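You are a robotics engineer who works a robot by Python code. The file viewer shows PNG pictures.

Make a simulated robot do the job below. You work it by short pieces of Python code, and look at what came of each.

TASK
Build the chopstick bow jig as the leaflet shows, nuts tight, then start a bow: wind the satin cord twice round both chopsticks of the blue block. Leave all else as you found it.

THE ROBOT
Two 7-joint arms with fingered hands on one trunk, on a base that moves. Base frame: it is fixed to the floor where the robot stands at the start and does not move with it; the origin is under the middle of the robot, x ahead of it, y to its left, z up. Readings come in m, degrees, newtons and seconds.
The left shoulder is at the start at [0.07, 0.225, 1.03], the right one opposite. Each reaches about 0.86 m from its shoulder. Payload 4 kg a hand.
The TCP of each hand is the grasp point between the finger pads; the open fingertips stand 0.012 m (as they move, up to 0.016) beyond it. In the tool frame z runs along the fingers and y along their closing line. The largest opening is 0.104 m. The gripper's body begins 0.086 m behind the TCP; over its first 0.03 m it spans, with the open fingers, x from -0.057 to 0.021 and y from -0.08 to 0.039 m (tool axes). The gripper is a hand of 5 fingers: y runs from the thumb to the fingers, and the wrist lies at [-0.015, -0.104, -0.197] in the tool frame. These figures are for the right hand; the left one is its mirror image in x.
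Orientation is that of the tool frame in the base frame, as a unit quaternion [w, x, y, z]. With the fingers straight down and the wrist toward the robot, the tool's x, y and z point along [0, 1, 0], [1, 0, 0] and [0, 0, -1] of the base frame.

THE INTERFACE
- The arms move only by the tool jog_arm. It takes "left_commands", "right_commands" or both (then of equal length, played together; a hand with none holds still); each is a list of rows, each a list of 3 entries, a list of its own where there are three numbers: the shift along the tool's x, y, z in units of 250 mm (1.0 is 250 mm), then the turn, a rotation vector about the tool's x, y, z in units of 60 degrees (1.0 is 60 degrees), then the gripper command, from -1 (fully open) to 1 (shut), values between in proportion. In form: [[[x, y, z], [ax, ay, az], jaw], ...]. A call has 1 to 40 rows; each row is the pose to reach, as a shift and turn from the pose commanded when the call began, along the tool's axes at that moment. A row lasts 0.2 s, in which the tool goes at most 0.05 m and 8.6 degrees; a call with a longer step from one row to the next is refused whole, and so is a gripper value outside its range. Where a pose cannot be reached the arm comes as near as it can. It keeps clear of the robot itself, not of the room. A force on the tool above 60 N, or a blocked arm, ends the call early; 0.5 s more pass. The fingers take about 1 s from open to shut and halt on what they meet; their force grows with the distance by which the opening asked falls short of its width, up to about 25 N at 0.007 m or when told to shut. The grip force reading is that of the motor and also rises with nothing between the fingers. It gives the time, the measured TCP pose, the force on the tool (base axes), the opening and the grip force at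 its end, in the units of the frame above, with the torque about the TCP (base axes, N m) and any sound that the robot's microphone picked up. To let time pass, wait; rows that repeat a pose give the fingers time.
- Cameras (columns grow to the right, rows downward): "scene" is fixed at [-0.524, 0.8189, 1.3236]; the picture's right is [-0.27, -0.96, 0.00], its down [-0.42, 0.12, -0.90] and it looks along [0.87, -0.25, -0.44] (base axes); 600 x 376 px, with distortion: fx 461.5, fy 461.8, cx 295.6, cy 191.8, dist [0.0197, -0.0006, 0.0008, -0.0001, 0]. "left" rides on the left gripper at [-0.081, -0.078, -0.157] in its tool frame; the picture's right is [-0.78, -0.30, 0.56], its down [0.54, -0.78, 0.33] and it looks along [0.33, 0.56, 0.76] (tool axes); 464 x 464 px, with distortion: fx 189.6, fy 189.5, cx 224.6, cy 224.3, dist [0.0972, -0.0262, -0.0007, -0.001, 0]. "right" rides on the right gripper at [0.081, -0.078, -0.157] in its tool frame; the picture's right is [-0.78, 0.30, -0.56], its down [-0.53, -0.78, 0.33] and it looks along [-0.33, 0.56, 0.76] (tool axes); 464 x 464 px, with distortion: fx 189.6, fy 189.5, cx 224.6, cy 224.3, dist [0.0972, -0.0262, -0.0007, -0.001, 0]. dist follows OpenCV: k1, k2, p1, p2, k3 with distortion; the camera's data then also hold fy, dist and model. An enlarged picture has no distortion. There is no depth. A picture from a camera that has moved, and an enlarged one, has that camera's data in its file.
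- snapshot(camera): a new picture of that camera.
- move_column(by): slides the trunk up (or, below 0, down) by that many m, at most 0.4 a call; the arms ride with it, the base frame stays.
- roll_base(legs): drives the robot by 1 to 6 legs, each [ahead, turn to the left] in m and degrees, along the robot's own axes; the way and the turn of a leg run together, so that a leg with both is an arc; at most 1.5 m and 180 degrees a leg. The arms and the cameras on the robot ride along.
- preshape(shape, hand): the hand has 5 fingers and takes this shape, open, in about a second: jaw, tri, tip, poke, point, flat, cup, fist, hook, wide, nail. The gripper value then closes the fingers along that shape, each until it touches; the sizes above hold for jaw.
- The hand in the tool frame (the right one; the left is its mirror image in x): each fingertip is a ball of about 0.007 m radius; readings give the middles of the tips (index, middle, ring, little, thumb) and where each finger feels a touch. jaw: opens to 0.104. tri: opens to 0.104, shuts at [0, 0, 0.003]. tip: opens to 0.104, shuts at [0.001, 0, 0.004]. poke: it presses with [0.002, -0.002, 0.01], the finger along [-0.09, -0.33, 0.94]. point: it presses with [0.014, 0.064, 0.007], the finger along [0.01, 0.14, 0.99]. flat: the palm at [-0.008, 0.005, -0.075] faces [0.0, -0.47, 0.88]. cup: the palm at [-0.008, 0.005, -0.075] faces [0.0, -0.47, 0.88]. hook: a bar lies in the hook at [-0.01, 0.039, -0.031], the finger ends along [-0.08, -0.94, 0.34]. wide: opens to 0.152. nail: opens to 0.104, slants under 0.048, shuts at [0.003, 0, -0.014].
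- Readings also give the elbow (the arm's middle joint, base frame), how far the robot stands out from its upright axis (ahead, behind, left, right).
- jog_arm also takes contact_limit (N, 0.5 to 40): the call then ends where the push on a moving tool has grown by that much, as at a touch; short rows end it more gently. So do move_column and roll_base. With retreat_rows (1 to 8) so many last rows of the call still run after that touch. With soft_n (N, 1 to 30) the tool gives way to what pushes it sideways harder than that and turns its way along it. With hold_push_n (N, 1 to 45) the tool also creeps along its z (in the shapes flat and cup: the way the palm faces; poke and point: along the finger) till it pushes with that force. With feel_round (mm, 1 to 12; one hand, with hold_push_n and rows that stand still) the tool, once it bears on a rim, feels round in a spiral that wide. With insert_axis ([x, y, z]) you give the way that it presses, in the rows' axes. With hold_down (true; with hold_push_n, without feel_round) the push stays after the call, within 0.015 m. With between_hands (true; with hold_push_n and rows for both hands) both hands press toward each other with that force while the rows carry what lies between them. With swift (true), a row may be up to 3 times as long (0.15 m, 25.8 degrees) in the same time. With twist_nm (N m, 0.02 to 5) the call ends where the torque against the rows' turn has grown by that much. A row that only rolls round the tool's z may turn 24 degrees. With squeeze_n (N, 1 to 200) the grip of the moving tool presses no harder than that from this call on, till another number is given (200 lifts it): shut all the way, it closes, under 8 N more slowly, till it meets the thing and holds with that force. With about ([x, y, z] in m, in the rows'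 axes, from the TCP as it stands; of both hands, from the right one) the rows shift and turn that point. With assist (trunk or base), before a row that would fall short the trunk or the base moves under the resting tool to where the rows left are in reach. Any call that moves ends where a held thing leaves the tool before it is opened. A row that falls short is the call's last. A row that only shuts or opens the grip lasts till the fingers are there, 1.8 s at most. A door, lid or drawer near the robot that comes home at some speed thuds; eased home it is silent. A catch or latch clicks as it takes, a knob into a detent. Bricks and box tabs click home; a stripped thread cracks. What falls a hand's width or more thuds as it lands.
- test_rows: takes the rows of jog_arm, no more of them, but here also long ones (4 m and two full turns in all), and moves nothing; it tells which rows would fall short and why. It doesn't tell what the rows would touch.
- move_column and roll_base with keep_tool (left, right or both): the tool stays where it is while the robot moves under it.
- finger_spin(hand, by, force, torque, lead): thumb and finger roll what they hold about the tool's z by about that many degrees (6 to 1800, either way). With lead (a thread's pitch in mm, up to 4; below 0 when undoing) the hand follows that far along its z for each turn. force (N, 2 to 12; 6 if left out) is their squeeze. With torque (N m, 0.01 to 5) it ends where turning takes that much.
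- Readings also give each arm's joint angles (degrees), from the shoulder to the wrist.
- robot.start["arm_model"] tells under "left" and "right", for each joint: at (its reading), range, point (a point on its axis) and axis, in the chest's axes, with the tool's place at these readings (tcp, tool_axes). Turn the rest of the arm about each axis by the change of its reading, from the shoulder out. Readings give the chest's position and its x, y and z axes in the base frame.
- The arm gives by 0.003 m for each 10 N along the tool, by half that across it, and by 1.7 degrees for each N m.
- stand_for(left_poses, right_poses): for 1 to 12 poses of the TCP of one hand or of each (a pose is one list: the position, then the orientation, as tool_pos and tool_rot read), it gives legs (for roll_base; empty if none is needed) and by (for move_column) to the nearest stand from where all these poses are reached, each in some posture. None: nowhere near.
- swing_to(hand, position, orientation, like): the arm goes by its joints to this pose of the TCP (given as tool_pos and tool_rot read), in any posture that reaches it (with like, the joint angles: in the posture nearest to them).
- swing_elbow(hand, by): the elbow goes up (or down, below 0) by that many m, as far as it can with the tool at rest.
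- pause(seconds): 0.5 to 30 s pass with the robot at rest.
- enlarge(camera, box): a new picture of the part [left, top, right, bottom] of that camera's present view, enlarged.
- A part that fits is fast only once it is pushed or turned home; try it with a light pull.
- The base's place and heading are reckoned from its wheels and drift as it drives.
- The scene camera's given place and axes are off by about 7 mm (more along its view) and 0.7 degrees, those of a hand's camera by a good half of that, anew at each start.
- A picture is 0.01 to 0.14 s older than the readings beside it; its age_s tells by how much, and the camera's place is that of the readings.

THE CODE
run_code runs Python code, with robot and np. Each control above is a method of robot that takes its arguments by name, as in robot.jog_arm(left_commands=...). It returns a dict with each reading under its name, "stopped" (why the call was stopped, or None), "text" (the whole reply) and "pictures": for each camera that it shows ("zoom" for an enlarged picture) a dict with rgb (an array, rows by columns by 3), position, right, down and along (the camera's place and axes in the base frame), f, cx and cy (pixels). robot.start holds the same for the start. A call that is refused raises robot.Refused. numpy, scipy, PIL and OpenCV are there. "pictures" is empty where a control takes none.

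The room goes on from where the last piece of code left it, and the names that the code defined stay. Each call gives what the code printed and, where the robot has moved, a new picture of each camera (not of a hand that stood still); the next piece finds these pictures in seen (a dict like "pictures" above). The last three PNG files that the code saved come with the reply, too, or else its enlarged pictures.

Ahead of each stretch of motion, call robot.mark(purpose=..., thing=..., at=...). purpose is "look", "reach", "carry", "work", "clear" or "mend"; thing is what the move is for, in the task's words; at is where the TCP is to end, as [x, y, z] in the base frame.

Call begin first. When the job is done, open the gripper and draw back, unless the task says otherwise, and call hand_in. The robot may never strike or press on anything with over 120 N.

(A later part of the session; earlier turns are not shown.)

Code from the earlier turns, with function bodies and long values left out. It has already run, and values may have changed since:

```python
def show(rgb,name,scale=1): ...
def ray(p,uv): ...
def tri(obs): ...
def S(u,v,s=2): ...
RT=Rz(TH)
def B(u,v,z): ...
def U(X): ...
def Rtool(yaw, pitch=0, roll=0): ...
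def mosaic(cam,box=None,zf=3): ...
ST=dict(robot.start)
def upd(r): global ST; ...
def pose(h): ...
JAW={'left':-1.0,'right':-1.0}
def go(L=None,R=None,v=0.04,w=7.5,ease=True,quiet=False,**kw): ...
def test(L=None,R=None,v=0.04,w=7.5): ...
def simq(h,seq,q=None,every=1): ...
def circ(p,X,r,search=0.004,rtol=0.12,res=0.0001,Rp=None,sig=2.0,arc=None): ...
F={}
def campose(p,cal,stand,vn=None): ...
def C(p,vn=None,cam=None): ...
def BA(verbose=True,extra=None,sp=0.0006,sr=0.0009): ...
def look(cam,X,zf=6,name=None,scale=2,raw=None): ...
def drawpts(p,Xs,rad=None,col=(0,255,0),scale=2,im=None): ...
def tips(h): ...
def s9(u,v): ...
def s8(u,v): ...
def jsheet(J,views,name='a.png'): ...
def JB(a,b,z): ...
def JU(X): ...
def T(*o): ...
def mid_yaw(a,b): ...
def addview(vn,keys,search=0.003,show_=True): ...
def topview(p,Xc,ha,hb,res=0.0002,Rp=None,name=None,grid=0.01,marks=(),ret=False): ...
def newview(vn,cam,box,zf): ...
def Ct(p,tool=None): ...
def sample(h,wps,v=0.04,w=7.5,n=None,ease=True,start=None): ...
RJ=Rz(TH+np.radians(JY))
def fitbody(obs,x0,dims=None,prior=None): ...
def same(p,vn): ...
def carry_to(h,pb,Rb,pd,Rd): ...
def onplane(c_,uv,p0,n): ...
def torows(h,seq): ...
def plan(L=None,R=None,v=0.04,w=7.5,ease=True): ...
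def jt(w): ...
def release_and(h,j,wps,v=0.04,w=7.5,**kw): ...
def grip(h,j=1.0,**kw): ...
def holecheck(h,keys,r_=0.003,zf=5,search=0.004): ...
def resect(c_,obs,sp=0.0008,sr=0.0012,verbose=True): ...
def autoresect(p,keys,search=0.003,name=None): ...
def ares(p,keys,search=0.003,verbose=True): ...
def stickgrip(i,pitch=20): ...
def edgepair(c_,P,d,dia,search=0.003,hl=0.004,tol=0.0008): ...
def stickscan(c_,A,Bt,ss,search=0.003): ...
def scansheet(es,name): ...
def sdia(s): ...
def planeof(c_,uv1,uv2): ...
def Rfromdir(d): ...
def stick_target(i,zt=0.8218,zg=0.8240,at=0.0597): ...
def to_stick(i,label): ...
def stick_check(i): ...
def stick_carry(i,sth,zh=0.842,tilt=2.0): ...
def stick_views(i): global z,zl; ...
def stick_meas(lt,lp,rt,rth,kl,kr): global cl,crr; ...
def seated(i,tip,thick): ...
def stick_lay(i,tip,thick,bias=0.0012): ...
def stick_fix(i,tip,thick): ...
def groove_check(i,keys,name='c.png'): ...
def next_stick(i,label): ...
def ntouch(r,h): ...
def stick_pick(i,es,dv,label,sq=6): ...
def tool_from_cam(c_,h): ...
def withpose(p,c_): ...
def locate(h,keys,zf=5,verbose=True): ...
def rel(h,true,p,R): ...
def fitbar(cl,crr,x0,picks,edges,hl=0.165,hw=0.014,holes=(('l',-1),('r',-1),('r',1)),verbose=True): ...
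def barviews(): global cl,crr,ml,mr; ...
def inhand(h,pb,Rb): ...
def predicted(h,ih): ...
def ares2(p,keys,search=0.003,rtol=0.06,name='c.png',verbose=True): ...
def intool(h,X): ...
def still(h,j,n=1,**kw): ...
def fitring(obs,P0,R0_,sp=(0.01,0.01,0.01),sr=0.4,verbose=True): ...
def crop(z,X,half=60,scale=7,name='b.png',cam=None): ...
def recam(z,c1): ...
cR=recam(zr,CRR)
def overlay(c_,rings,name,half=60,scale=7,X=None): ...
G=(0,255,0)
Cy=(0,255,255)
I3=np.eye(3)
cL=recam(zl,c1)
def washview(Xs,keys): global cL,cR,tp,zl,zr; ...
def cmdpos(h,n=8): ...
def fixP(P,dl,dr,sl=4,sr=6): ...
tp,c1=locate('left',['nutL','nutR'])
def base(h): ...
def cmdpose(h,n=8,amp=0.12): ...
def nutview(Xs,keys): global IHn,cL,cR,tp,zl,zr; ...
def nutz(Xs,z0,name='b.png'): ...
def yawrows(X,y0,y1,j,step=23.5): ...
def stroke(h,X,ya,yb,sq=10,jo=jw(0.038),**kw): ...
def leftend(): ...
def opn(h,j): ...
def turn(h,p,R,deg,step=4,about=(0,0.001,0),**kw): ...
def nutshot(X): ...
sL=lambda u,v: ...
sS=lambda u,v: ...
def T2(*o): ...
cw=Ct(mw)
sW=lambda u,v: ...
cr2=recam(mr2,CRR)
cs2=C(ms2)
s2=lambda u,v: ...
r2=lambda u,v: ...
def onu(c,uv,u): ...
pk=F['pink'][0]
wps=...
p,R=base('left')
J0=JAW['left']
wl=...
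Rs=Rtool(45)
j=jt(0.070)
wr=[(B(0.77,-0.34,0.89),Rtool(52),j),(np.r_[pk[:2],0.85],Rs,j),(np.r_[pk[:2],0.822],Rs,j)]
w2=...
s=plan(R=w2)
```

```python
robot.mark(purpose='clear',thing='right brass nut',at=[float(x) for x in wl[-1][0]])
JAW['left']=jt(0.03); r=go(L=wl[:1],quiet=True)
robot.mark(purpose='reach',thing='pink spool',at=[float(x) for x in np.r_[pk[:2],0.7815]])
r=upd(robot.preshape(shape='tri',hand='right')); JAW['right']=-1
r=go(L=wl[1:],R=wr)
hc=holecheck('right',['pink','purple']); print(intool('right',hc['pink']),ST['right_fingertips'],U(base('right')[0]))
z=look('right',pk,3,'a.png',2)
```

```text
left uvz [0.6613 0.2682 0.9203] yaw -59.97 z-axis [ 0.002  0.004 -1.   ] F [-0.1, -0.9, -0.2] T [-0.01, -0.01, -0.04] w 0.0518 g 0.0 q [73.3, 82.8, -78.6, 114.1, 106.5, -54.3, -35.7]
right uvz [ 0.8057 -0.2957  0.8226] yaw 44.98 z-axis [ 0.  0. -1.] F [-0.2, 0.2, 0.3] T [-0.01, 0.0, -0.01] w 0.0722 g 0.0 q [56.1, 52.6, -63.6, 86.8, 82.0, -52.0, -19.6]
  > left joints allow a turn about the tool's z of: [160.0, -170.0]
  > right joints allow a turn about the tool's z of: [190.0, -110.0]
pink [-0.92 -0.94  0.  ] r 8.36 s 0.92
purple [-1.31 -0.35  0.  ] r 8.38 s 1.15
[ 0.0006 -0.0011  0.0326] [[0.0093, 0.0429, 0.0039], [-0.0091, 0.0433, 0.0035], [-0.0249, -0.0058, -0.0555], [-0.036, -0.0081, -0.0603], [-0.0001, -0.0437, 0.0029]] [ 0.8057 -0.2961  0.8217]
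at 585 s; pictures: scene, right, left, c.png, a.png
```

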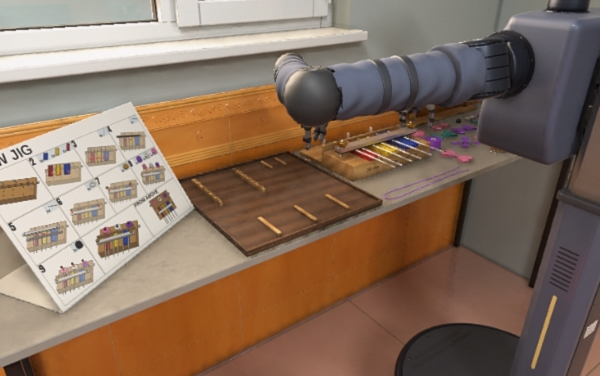

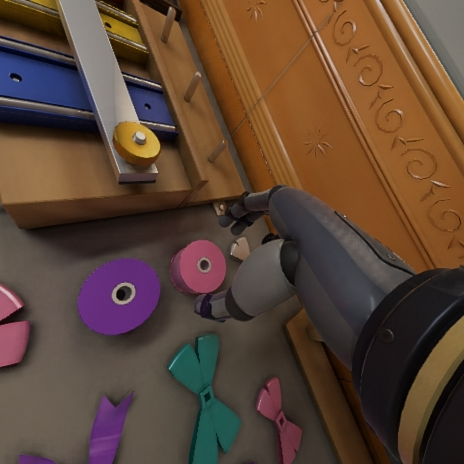

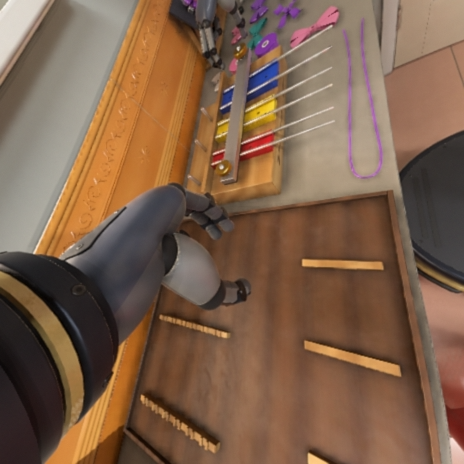

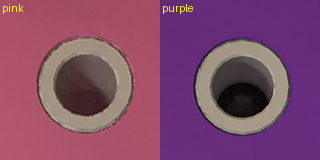

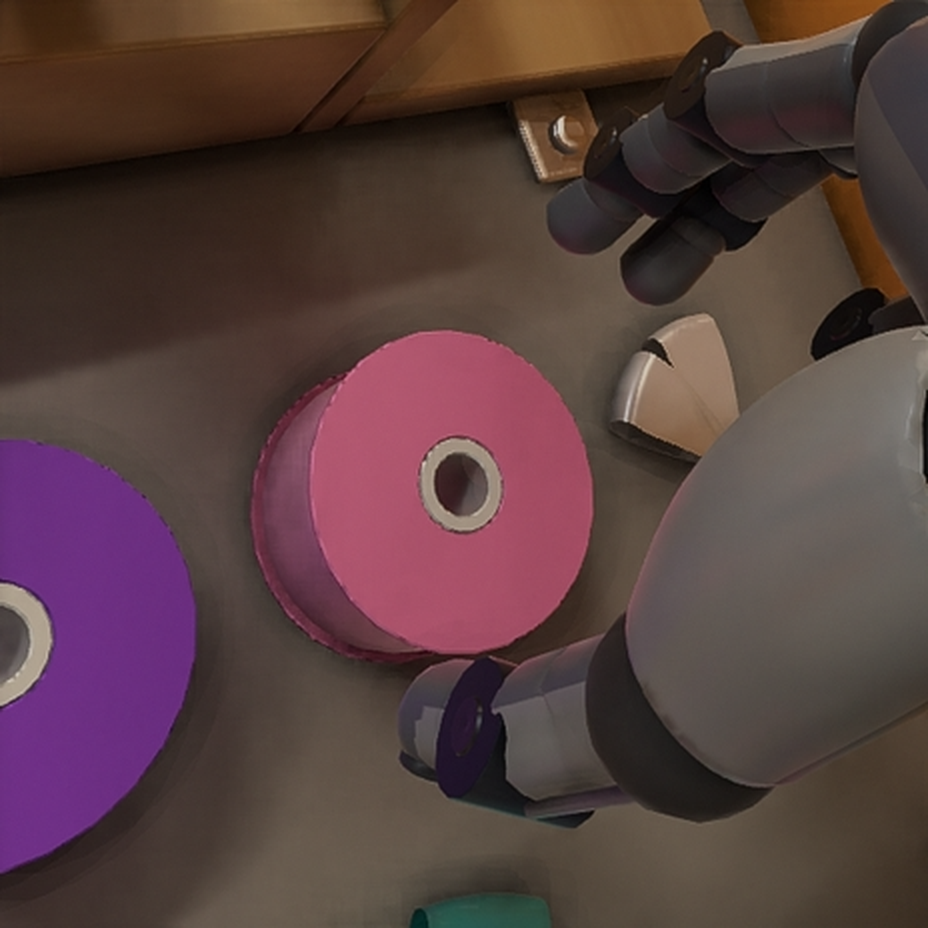

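```python
p,R=base('right'); X1=np.r_[hc['pink'][:2],0.7825]
r=go(R=[(X1,Rs,j)],v=0.012,contact_limit=2.5)
r=still('right',1,2,squeeze_n=10)
if ST['right_grasp_force']<6: r=still('right',1,3,squeeze_n=10)
assert 0.04<ST['right_width']<0.06 and ST['right_grasp_force']>6
zz=look('right',pk,6); d=circ(Ct(zz),pk,0.0084,search=0.005); IHs=intool('right',d['X']); print(IHs,d['r'])
pin=JB(0.135,0.105,0.816); pd=pin+[0,0,0.005+0.029]-Rs@IHs
robot.mark(purpose='carry',thing='pink spool',at=[float(x) for x in pd-[0,0,0.048]])
p,R=base('right')
wps=[(p+[0,0,0.03],Rs,1,0.015),(B(0.825,-0.27,0.865),Rs,1),(JB(0.125,-0.08,0.875),Rs,1),(pd+RT@[0,-0.015,0.014],Rs,1),(pd,Rs,1)]
r=go(R=wps,v=0.03)
def spoolview(h,pin,keys,IHs,hgt=0.029,rs=0.0084,rout=0.0288):
    global tp,cL,cR
    o='left' if h=='right' else 'right'
    p,R=pose(h); Xw=p+R@IHs; za=look(h,Xw,4); zb=look(o,Xw-[0,0,0.02],6)
    tp,c1=locate(h,keys,zf=6); ca=recam(za,c1); cb=recam(zb,COTHER)
    P=tp[0]+tp[1]@IHs; d=circ(ca,P,rs,search=0.003); P=d['X']; print('top',JU(P),'r',d['r'],'in tool',tp[1].T@(P-tp[0]),'cam',U(tp[0]),'cmd',U(base(h)[0]))
    rings=[(P,I3,rs,G),(P,I3,rout,G),(P-[0,0,hgt],I3,rout,G),(pin,I3,0.003,(255,0,0)),(np.r_[pin[:2],0.773],I3,0.004,Cy)]
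    overlay(ca,rings,'a.png',220,2,X=P-[0,0,0.02]); overlay(cb,rings,'b.png',146,3,X=P-[0,0,0.03]); cL,cR=ca,cb; return P
tpl,c1l=locate('left',['rJF','yJF','bJF','purple'],zf=6); COTHER={k:c1l[k] for k in ('position','right','down','along')}
P=spoolview('right',pin,['rJF','yJF','yJB','bJB'],IHs)
```

```text
right uvz [ 0.8063 -0.2959  0.7832] yaw 44.99 z-axis [-0.002  0.001 -1.   ] F [1.0, 0.2, 0.3] T [0.01, 0.02, 0.01] w 0.0722 g 0.1 q [54.0, 51.3, -66.3, 83.6, 82.3, -47.2, -22.2]
  > right joints allow a turn about the tool's z of: [210.0, -90.0]
right uvz [ 0.8062 -0.2961  0.7836] yaw 44.98 z-axis [ 0.  0. -1.] F [-0.4, -0.8, 0.1] T [0.02, 0.01, -0.03] w 0.0501 g 10.1 q [54.0, 51.4, -66.2, 83.7, 82.3, -47.2, -22.1]
  > left_mean force: [-0.11, 0.02, -0.03]
  > right_mean force: [0.29, 0.17, 0.0]
  > right_touch: [[0.0069, 0.0254, 0.0035], [-0.0077, 0.0258, 0.004], -, -, [-0.0013, -0.0302, 0.0026]]
  > right joints allow a turn about the tool's z of: [210.0, -90.0]
[-0.0006 -0.0013 -0.0064] 0.008420647914792636
right uvz [0.8812 0.0608 0.8439] yaw 44.98 z-axis [ 0.  0. -1.] F [0.0, 0.6, 0.1] T [0.01, 0.02, 0.0] w 0.0483 g 10.1 q [70.6, -1.0, -72.9, 50.0, 62.1, -53.4, 3.4]
  > right_touch: [[0.0079, 0.025, 0.0042], [-0.0077, 0.0257, 0.004], -, -, [-0.0006, -0.0315, 0.003]]
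  > right joints allow a turn about the tool's z of: [70.0, -30.0]
resect shift [-0.54  0.75 -0.34] [-0.12 -0.05  0.09] res [ 0.17 -0.05 -0.02  0.18  0.13  0.1  -0.29 -0.2 ]
Traceback (most recent call last):
  File "code195", line 16, in spoolview
    tp,c1=locate(h,keys,zf=6); ca=recam(za,c1); cb=recam(zb,COTHER)
          ~~~~~~^^^^^^^^^^^^^
  File "code90", line 10, in locate
    c1=resect(c0,obs,sp=0.0012,sr=0.0015,verbose=verbose); sheet(items,'c.png',size=160,cols=len(items))
  File "code42", line 3, in resect
    R0_=Rcam(c_); o0=c_['position']
  File "code5", line 4, in Rcam
    def Rcam(p): return np.array([p['right'],p['down'],p['along']]).T
                                  ~^^^^^^^^^
TypeError: 'NoneType' object is not subscriptable
at 592 s; pictures: scene, right, c.png
```

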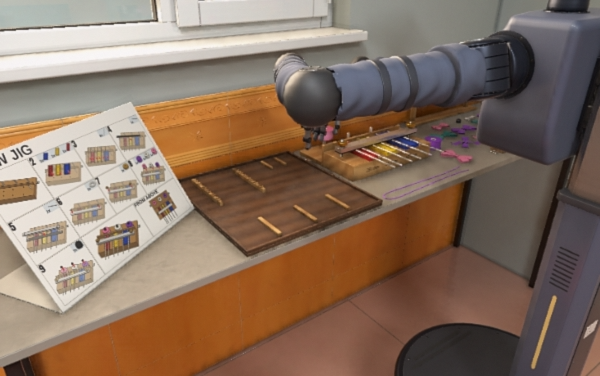

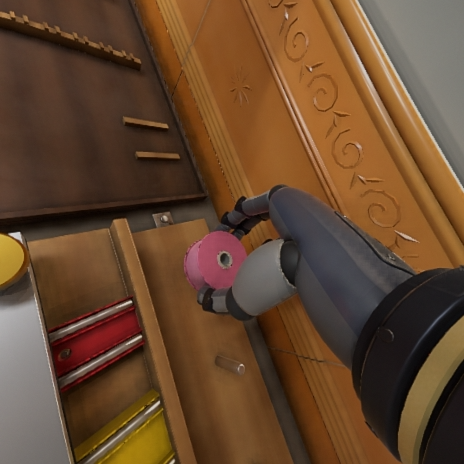

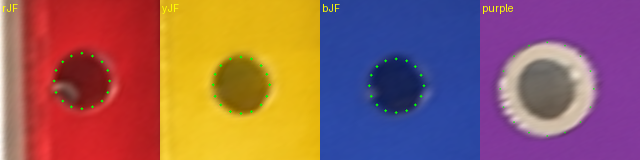

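```python
def spoolview(h,pin,keys,IHs,hgt=0.029,rs=0.0084,rout=0.0288):
    global tp,cL,cR
    o='left' if h=='right' else 'right'
    p,R=pose(h); Xw=p+R@IHs; za=look(h,Xw,4); zb=look(o,Xw-[0,0,0.02],6)
    if keys: tp,c1=locate(h,keys,zf=6); ca=recam(za,c1)
    else: tp=pose(h); ca=Ct(za)
    cb=recam(zb,COTHER)
    P=tp[0]+tp[1]@IHs; d=circ(ca,P,rs,search=0.003); P=d['X']; print('top',JU(P),'r',d['r'],'in tool',tp[1].T@(P-tp[0]),'cam',U(tp[0]),'cmd',U(base(h)[0]))
    rings=[(P,I3,rs,G),(P,I3,rout,G),(P-[0,0,hgt],I3,rout,G),(pin,I3,0.003,(255,0,0)),(np.r_[pin[:2],0.773],I3,0.004,Cy)]
    overlay(ca,rings,'a.png',220,2,X=P-[0,0,0.02]); overlay(cb,rings,'b.png',146,3,X=P-[0,0,0.03]); cL,cR=ca,cb; return P
P=spoolview('right',pin,['rJB','sp2'],IHs)
```

```text
resect shift [0.47 0.58 0.56] [ 0.01 -0.    0.13] res [-0.04  0.28  0.07 -0.32]
top [0.1364 0.1049 0.8509] r 0.00842741925497293 in tool [-0.0005 -0.002  -0.0064] cam [0.8819 0.0615 0.8445] cmd [0.88   0.0612 0.8441]
at 592 s; pictures: scene, c.png, a.png, b.png
```

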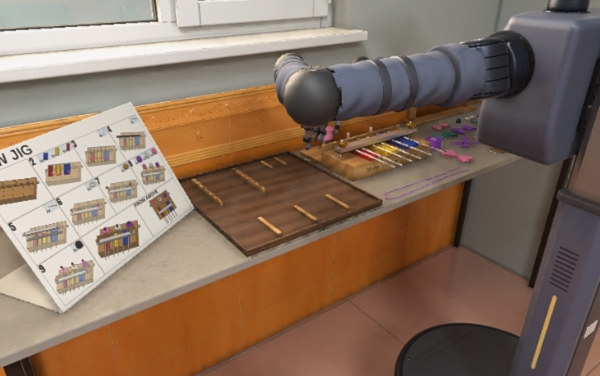

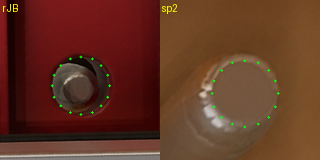

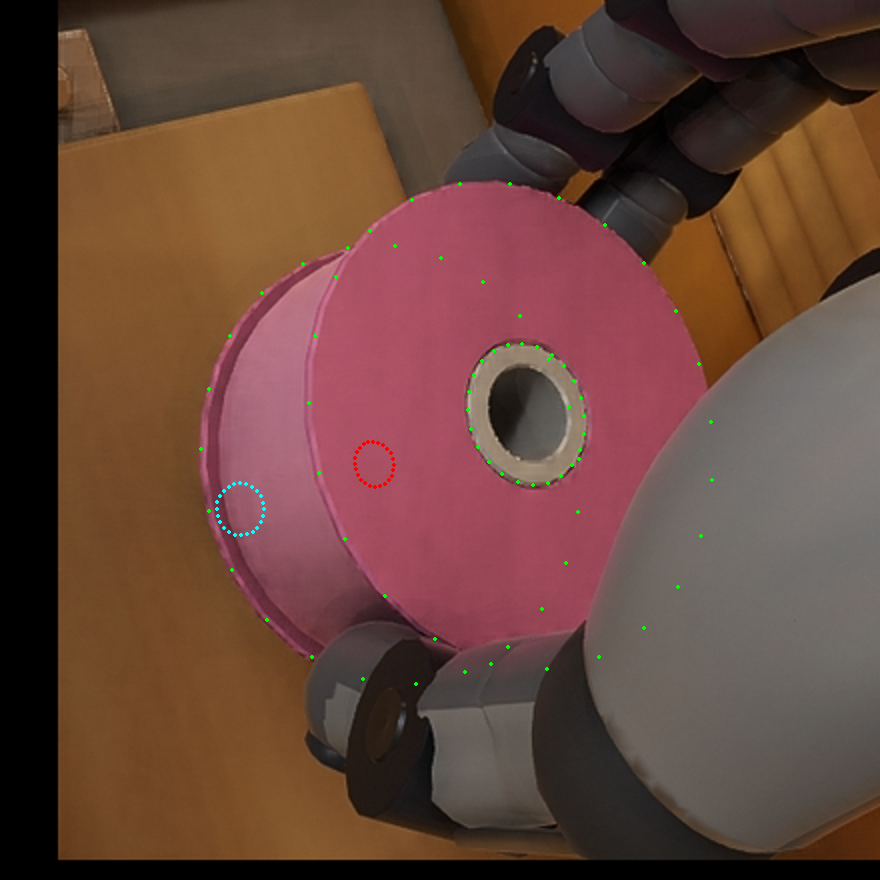

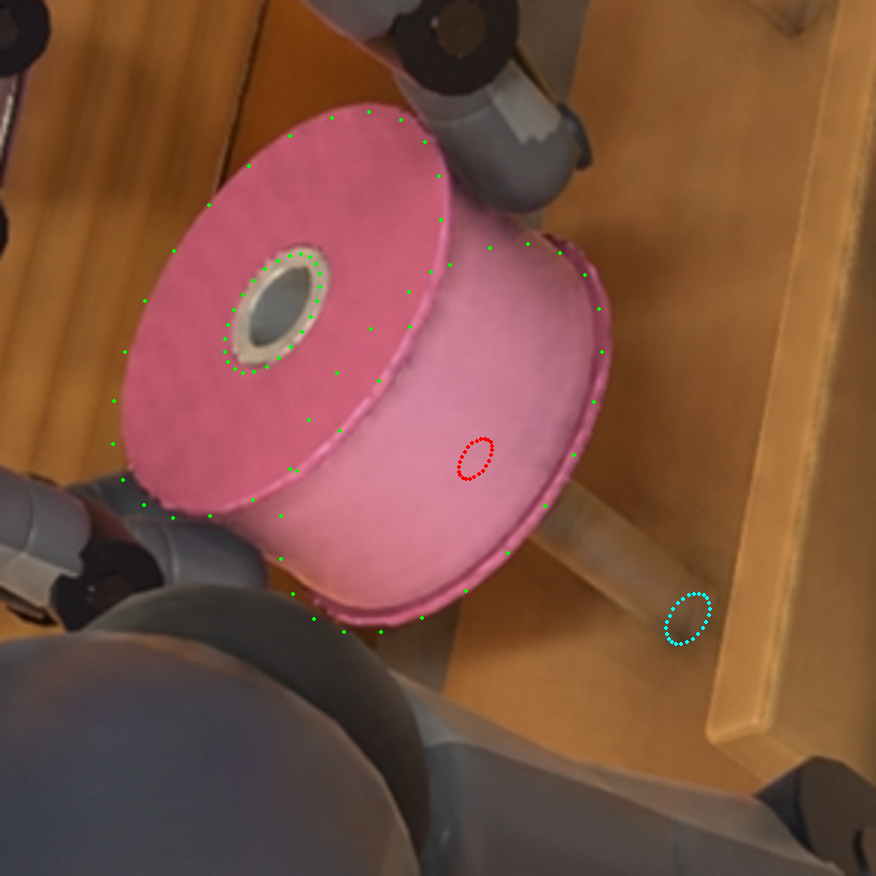

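```python
p,R=base('right')
r=go(R=[(p+RJ@[0.0002,0,-0.012],R,1,0.005),(p+RJ@[0.0002,0,-0.042],R,1),(p+RJ@[0.0002,0,-0.051],R,1,0.003)],v=0.008,contact_limit=3)
P=spoolview('right',pin,['rJB','sp2'],IHs)
```

```text
right uvz [0.8814 0.0602 0.7964] yaw 44.98 z-axis [ 0.  0. -1.] F [-0.1, 0.7, 0.1] T [0.04, 0.01, 0.0] w 0.0483 g 10.3 q [70.6, -2.0, -82.3, 45.3, 68.6, -45.3, 2.8]
  > right_touch: [[0.008, 0.0238, 0.0035], [-0.0078, 0.0246, 0.003], -, -, [0.0, -0.031, 0.0035]]
  > right joints allow a turn about the tool's z of: [60.0, -20.0]
  > stopped in row 11 (right hand): the force on the tool changed by as much as was asked; the commanded pose now lies on the row's line, as far along as the tool got
STOPPED stopped in row 11 (right hand): the force on the tool changed by as much as was asked; the commanded pose now lies on the row's line, as far along as the tool got
resect shift [-0.43  1.13  0.02] [0.02 0.01 0.06] res [-0.04  0.11  0.02 -0.16]
top [0.1358 0.1048 0.8028] r 0.008489194384873486 in tool [-0.0006 -0.0022 -0.0064] cam [0.8814 0.0616 0.7964] cmd [0.8801 0.0609 0.7966]
at 595 s; pictures: scene, right, c.png, a.png, b.png
```

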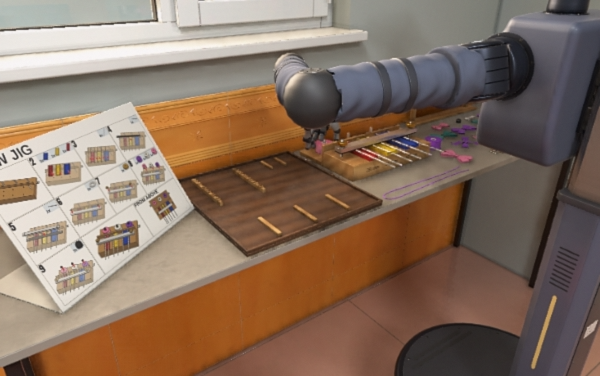

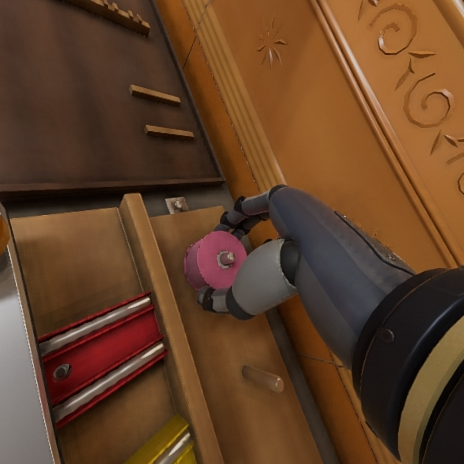

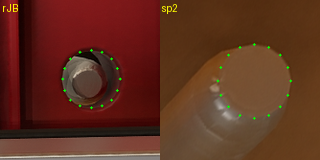

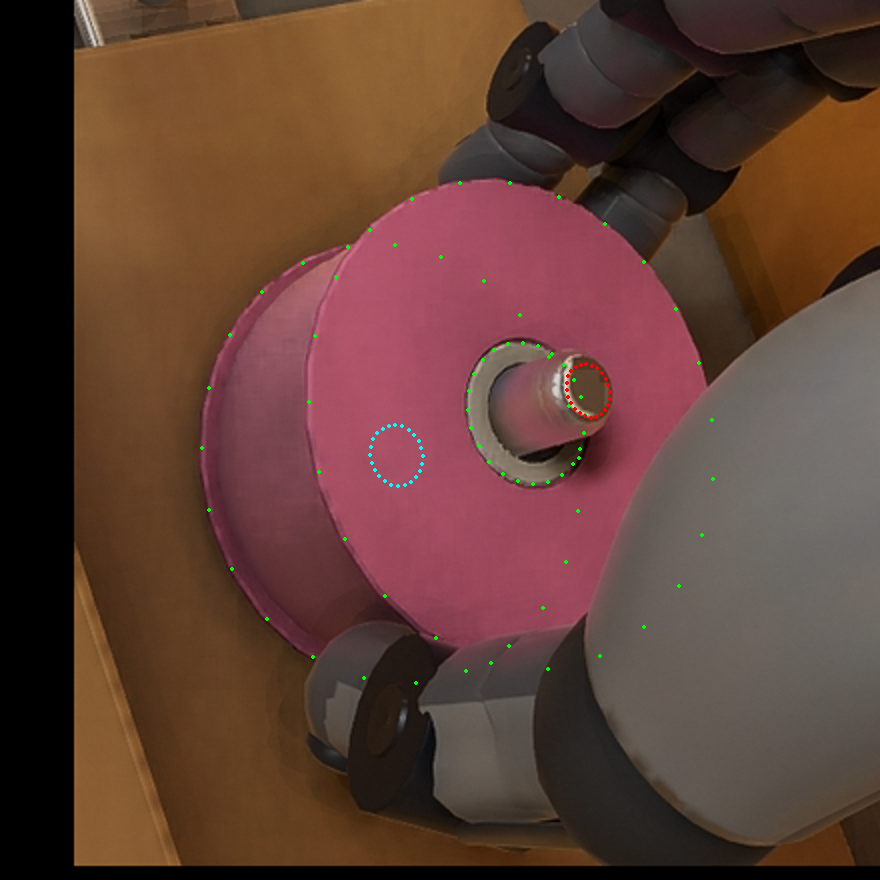

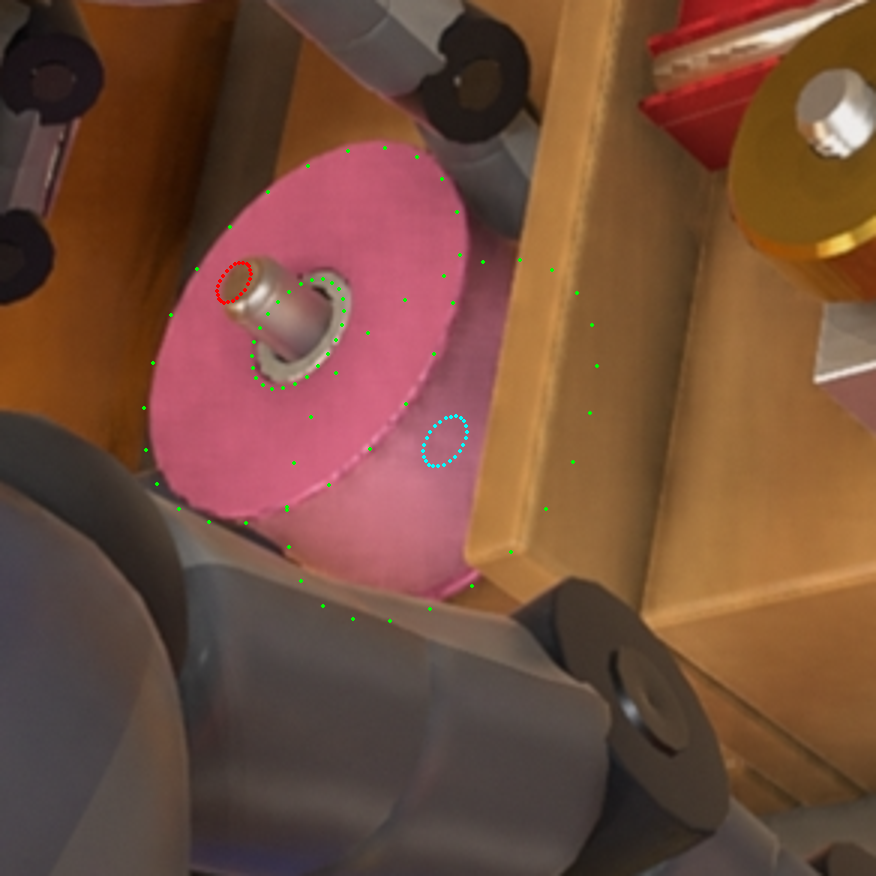

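```python
p,R=base('right'); j=jt(0.068); Rp2=Rtool(35)
robot.mark(purpose='clear',thing='pink spool',at=[float(x) for x in p+[0,0,0.06]])
opn('right',j)
pu=F['purple'][0]+RT@[-0.001,-0.0005,0]
robot.mark(purpose='reach',thing='purple spool',at=[float(x) for x in np.r_[pu[:2],0.7825]])
wps=[(p+[0,0,0.055],R,j,0.025),(JB(0.11,-0.05,0.89),Rs,j),(B(0.755,-0.265,0.895),Rp2,jt(0.07)),(np.r_[pu[:2],0.855],Rp2,jt(0.07)),(np.r_[pu[:2],0.815],Rp2,jt(0.07))]
r=go(R=wps,v=0.036)
hc=holecheck('right',['purple']); print(intool('right',hc['purple']),U(base('right')[0]))
z=look('left',JB(0,-0.2,0.82),6,'a.png',2)
```

```text
right uvz [ 0.7241 -0.2938  0.8141] yaw 34.89 z-axis [ 0.004 -0.001 -1.   ] F [-0.3, -1.0, 0.4] T [0.0, 0.02, 0.0] w 0.0723 g 0.0 q [59.6, 66.5, -78.7, 109.5, 65.4, -41.7, 12.4]
  > right joints allow a turn about the tool's z of: [150.0, -180.0]
purple [-0.49  0.34  0.  ] r 8.44 s 1.04
[-0.0005  0.0019  0.0243] [ 0.7251 -0.2943  0.8149]
at 601 s; pictures: scene, right, c.png, a.png
```

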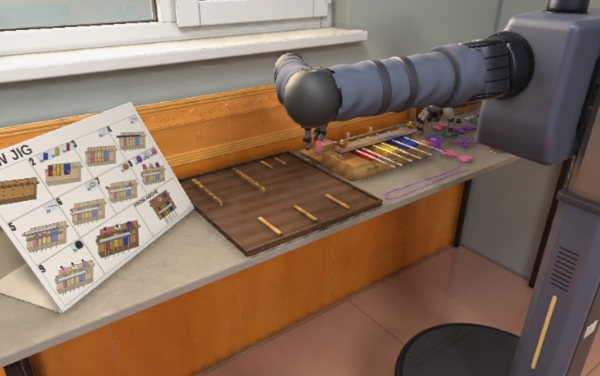

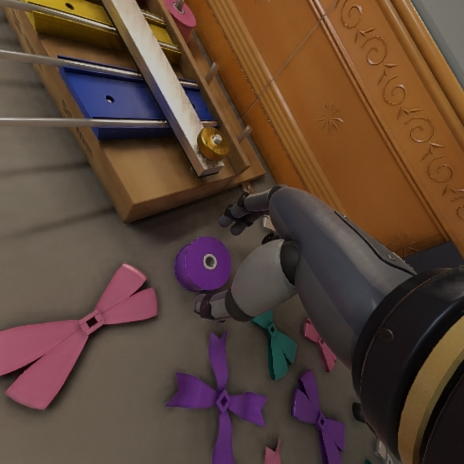

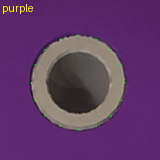

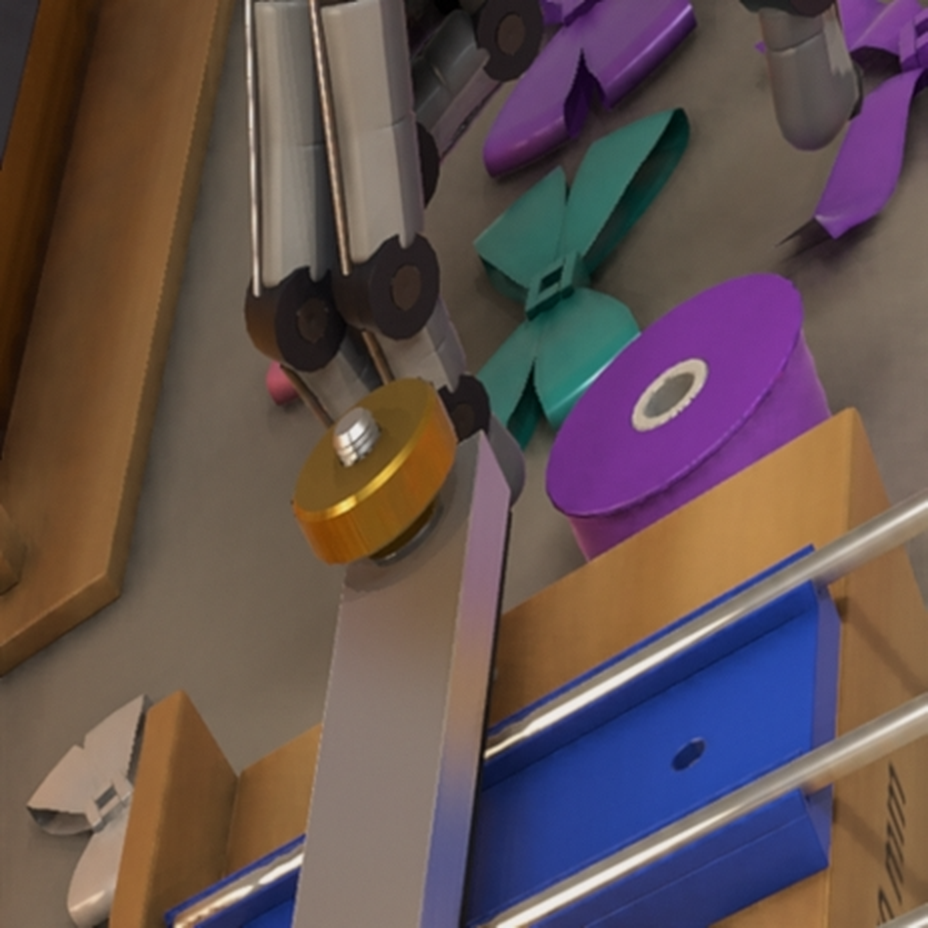

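```python
j=JAW['right']; X1=np.r_[hc['purple'][:2],0.7825]+Rp2@[0,0.0008,0]
r=go(R=[(X1,Rp2,j)],v=0.012,contact_limit=2.5)
r=still('right',1,2,squeeze_n=10)
if ST['right_grasp_force']<6: r=still('right',1,3,squeeze_n=10)
assert 0.04<ST['right_width']<0.06 and ST['right_grasp_force']>6
zz=look('right',pu,6); d=circ(Ct(zz),F['purple'][0],0.0084,search=0.005); IHs=intool('right',d['X']); print(IHs,d['r'])
F['sp3']=(JB(0.135,-0.105,0.816),0.003); F['sp2']=(JB(0.135,0,0.816),0.003)
pin=F['sp3'][0]; pd=pin+[0,0,0.005+0.029]-Rs@IHs
robot.mark(purpose='carry',thing='purple spool',at=[float(x) for x in pd-[0,0,0.048]])
p,R=base('right')
wps=[(p+[0,0,0.035],Rp2,1,0.015),(B(0.775,-0.29,0.865),Rtool(40),1),(B(0.86,-0.225,0.875),Rs,1),(pd+RT@[-0.002,-0.012,0.014],Rs,1),(pd,Rs,1)]
r=go(R=wps,v=0.03)
P=spoolview('right',pin,['bJB','yJB','sp2'],IHs)
```

```text
right uvz [ 0.7261 -0.291   0.7812] yaw 34.89 z-axis [ 0.004 -0.001 -1.   ] F [0.4, -0.6, -0.2] T [-0.02, 0.0, -0.03] w 0.0723 g 0.1 q [56.4, 64.3, -79.6, 106.3, 62.4, -38.4, 12.7]
  > right joints allow a turn about the tool's z of: [150.0, -180.0]
right uvz [ 0.7263 -0.2911  0.7816] yaw 34.89 z-axis [ 0.004 -0.001 -1.   ] F [0.4, -0.7, -0.3] T [-0.01, -0.04, 0.02] w 0.0509 g 9.5 q [56.5, 64.4, -79.5, 106.3, 62.4, -38.4, 12.7]
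  > left_mean force: [0.08, -0.07, -0.01]
  > right_mean force: [0.1, -0.07, 0.16]
  > right_touch: [[0.0068, 0.026, 0.0035], [-0.0083, 0.0269, 0.0038], -, -, [0.0006, -0.0292, 0.0035]]
  > right joints allow a turn about the tool's z of: [150.0, -180.0]
[-0.0005 -0.0012 -0.0082] 0.008364600994318409
right uvz [ 0.8843 -0.1469  0.8432] yaw 44.99 z-axis [-0.004  0.    -1.   ] F [-0.7, 0.0, -0.2] T [0.01, 0.04, -0.01] w 0.0498 g 10.2 q [72.3, 29.2, -78.9, 68.8, 80.3, -50.0, -8.7]
  > right_touch: [[0.0074, 0.0258, 0.0036], [-0.0075, 0.0265, 0.0035], -, -, [-0.0003, -0.0296, 0.0031]]
  > right joints allow a turn about the tool's z of: [130.0, -50.0]
resect shift [ 1.14 -0.39 -0.7 ] [-0.01  0.   -0.02] res [-0.    0.23  0.24 -0.22 -0.21  0.03]
top [ 0.1365 -0.104   0.8507] r 0.008341999853695875 in tool [-0.0009 -0.001  -0.0082] cam [ 0.8853 -0.1477  0.8425] cmd [ 0.8844 -0.1488  0.8419]
at 607 s; pictures: scene, right, c.png, a.png, b.png
```

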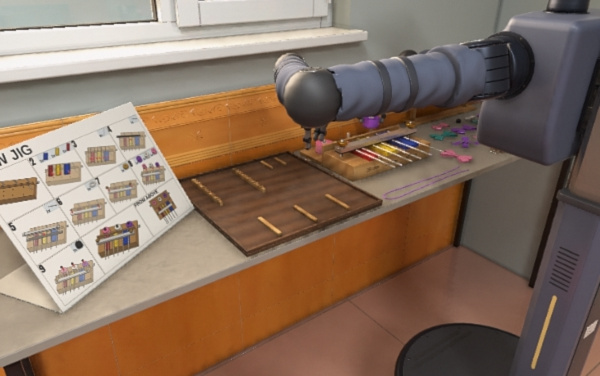

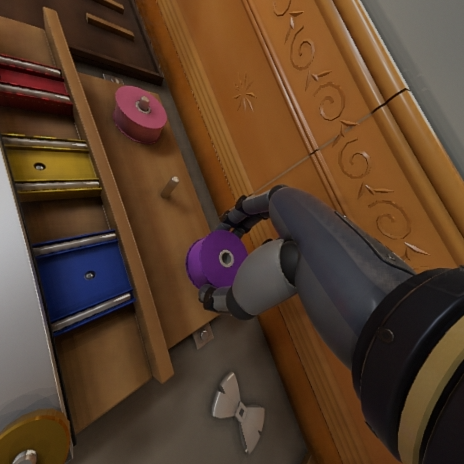

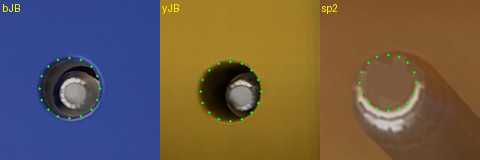

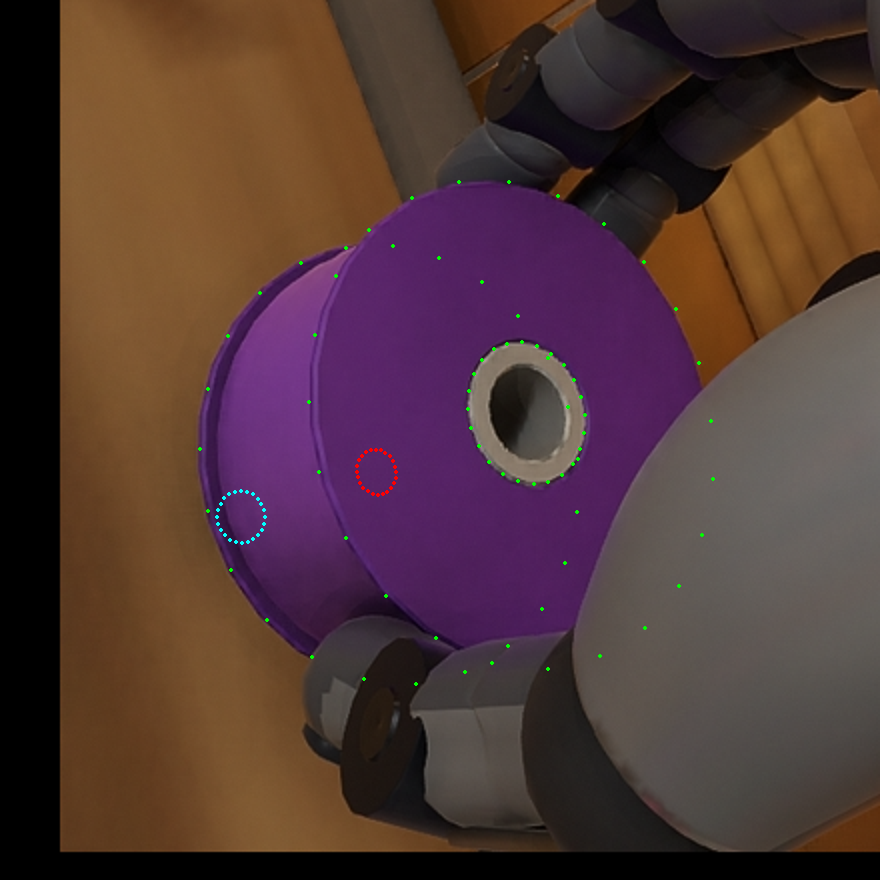

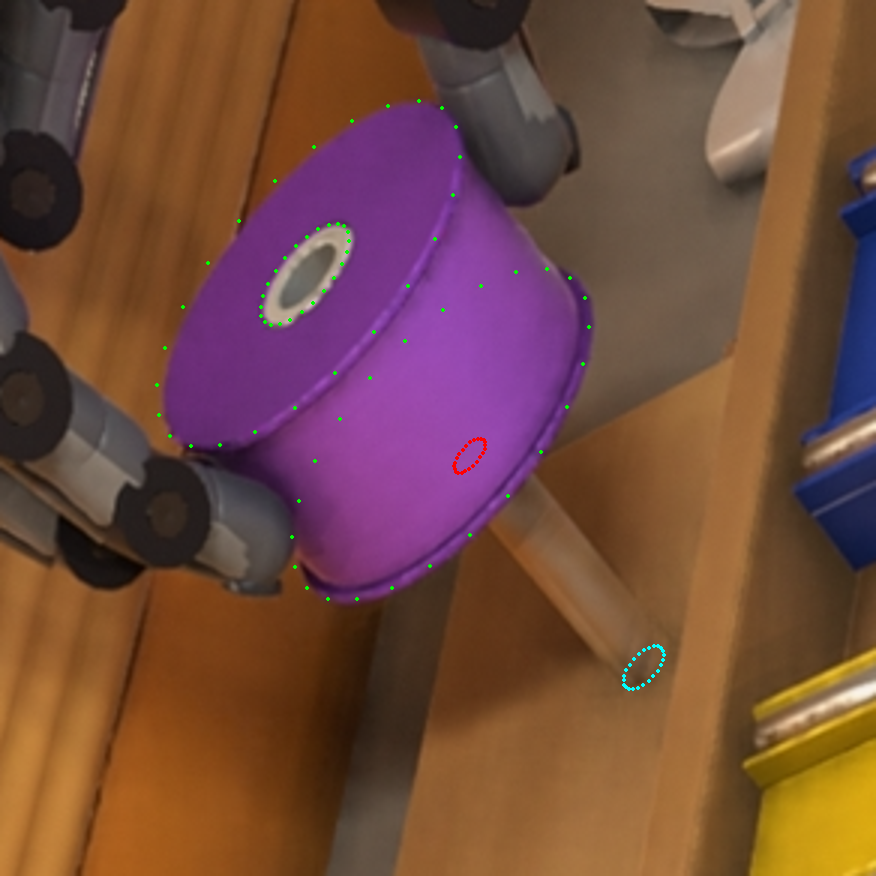

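```python
p,R=base('right'); e=RJ@[-0.0008,-0.0003,0]
r=go(R=[(p+e+[0,0,-0.003],R,1,0.003),(p+e+[0,0,-0.012],R,1,0.005),(p+e+[0,0,-0.042],R,1),(p+e+[0,0,-0.051],R,1,0.003)],v=0.008,contact_limit=3)
P=spoolview('right',pin,['bJB','yJB','sp2'],IHs)
```

```text
right uvz [ 0.8827 -0.1493  0.7968] yaw 44.99 z-axis [-0.003  0.002 -1.   ] F [-0.3, -0.1, 1.5] T [-0.01, -0.04, -0.03] w 0.0501 g 10.5 q [67.8, 27.6, -78.8, 65.1, 79.2, -45.9, -11.7]
  > right_touch: [[0.0071, 0.0261, 0.004], [-0.0085, 0.0263, 0.003], -, -, [-0.0009, -0.0301, 0.0027]]
  > right joints allow a turn about the tool's z of: [130.0, -40.0]
  > stopped in row 11 (right hand): the force on the tool changed by as much as was asked; the commanded pose now lies on the row's line, as far along as the tool got
STOPPED stopped in row 11 (right hand): the force on the tool changed by as much as was asked; the commanded pose now lies on the row's line, as far along as the tool got
resect shift [ 1.42  1.17 -1.04] [ 0.01 -0.01 -0.02] res [-0.07  0.07  0.22 -0.03 -0.11 -0.06]
top [ 0.1352 -0.1053  0.804 ] r 0.00849959755463872 in tool [-0.0009 -0.0015 -0.0082] cam [ 0.8844 -0.1487  0.7958] cmd [ 0.8837 -0.1488  0.7958]
at 610 s; pictures: scene, right, c.png, a.png, b.png
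```

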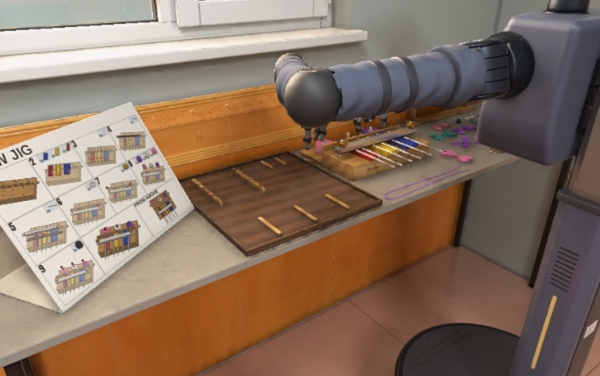

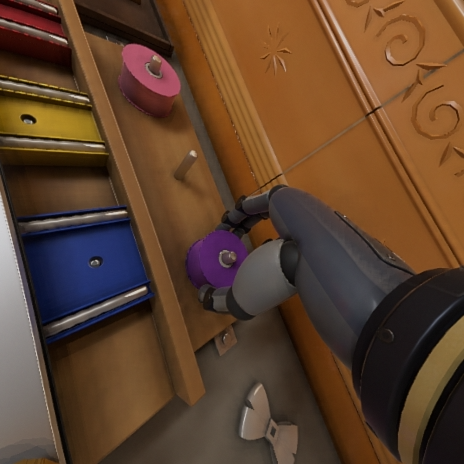

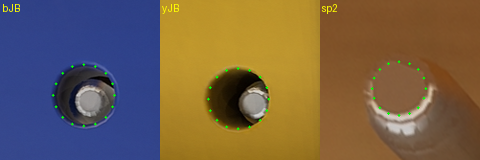

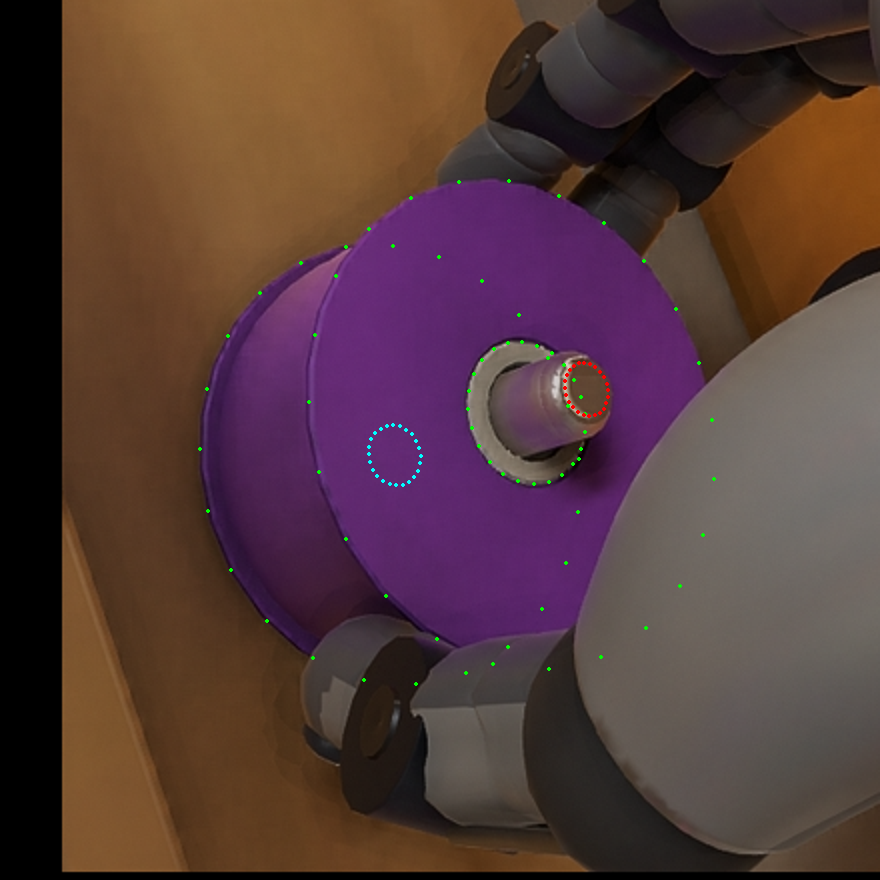

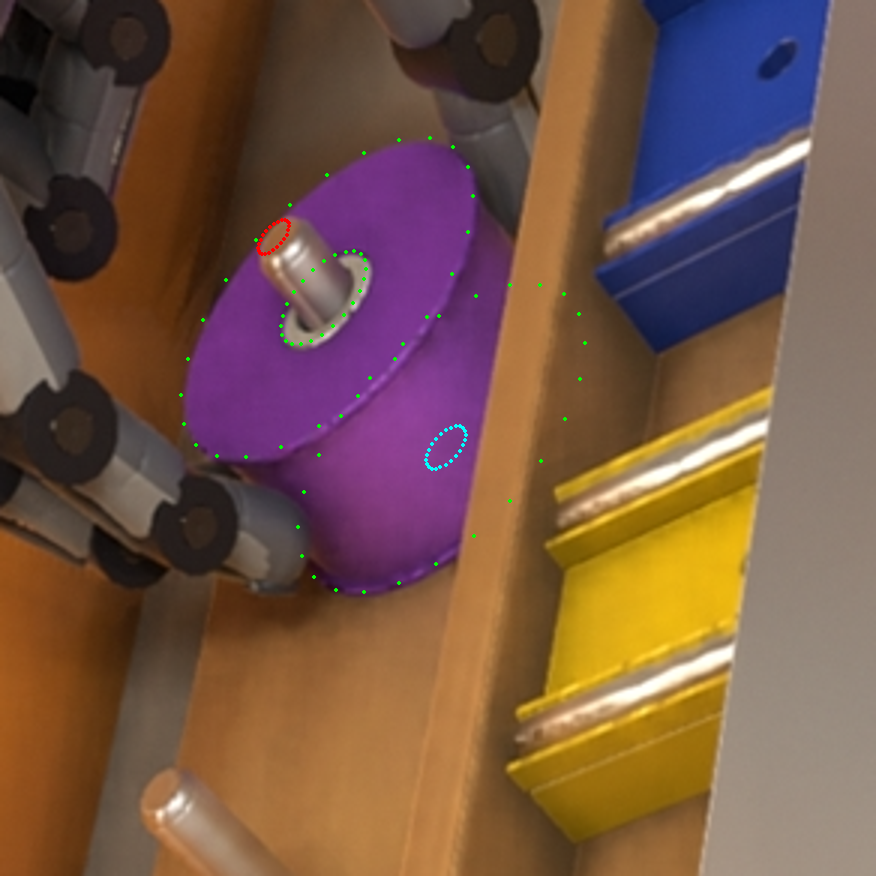

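```python
p,R=base('right'); j=jt(0.068); J0=JAW['right']; JAW['right']=j
wps=[(p+[0,0,0.055],R,j,0.025),(B(0.82,-0.27,0.90),Rtool(33),j),(B(0.70,-0.50,0.92),Rtool(0),j),(B(0.66,-0.68,0.92),Rtool(-30),j)]
s=plan(R=wps); simq('right',s['right'],every=3); test(R=wps); JAW['right']=J0
```

```text
0 [ 69.  28. -79.  66.  79. -47. -11.] [ 0.56 -0.4   1.05]
3 [ 73.  37. -78.  78.  78. -52.  -3.] [ 0.55 -0.45  1.07]
6 [ 73.  55. -76.  95.  75. -54.   8.] [ 0.48 -0.52  1.1 ]
9 [ 70.  72. -74. 105.  72. -53.  19.] [ 0.39 -0.57  1.12]
12 [ 68.  88. -74. 109.  73. -50.  24.] [ 0.31 -0.59  1.15]
15 [ 67.  96. -75. 103.  73. -48.  30.] [ 0.27 -0.59  1.16]
18 [ 67.  98. -76.  93.  73. -48.  34.] [ 0.26 -0.59  1.17]
19 rows: every row is in reach
right fingertips at the last pose, as now bent (base frame): [[0.877, -0.425, 0.916], [0.875, -0.443, 0.917], [0.837, -0.452, 0.986], [0.833, -0.464, 0.991], [0.812, -0.422, 0.917]]
at 610 s; pictures: scene
```

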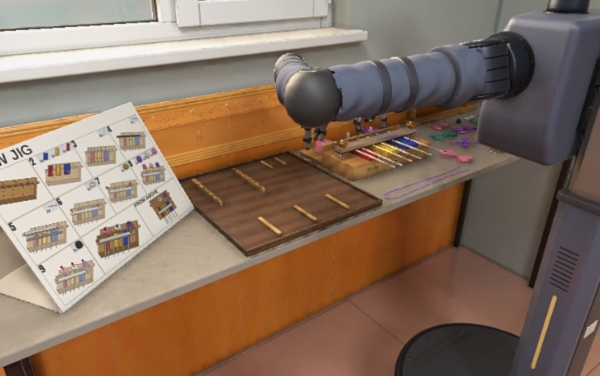

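```python
robot.mark(purpose='clear',thing='purple spool',at=[float(x) for x in p+[0,0,0.06]])
opn('right',j)
robot.mark(purpose='reach',thing='white spool',at=[float(x) for x in B(0.60,-0.93,0.785)])
r=go(R=wps)
mR2=mosaic('right',[0,60,330,440],3); mR2['tool']=pose('right'); show(mR2['rgb'],'a.png',1)
```

```text
right uvz [ 0.6598 -0.6817  0.9193] yaw -30.03 z-axis [-0.004  0.    -1.   ] F [-0.1, -1.1, -0.4] T [-0.02, 0.0, -0.01] w 0.069 g 0.0 q [65.8, 98.0, -74.9, 92.7, 73.4, -48.4, 33.3]
  > right joints allow a turn about the tool's z of: [150.0, -100.0]
at 616 s; pictures: scene, right, a.png
```

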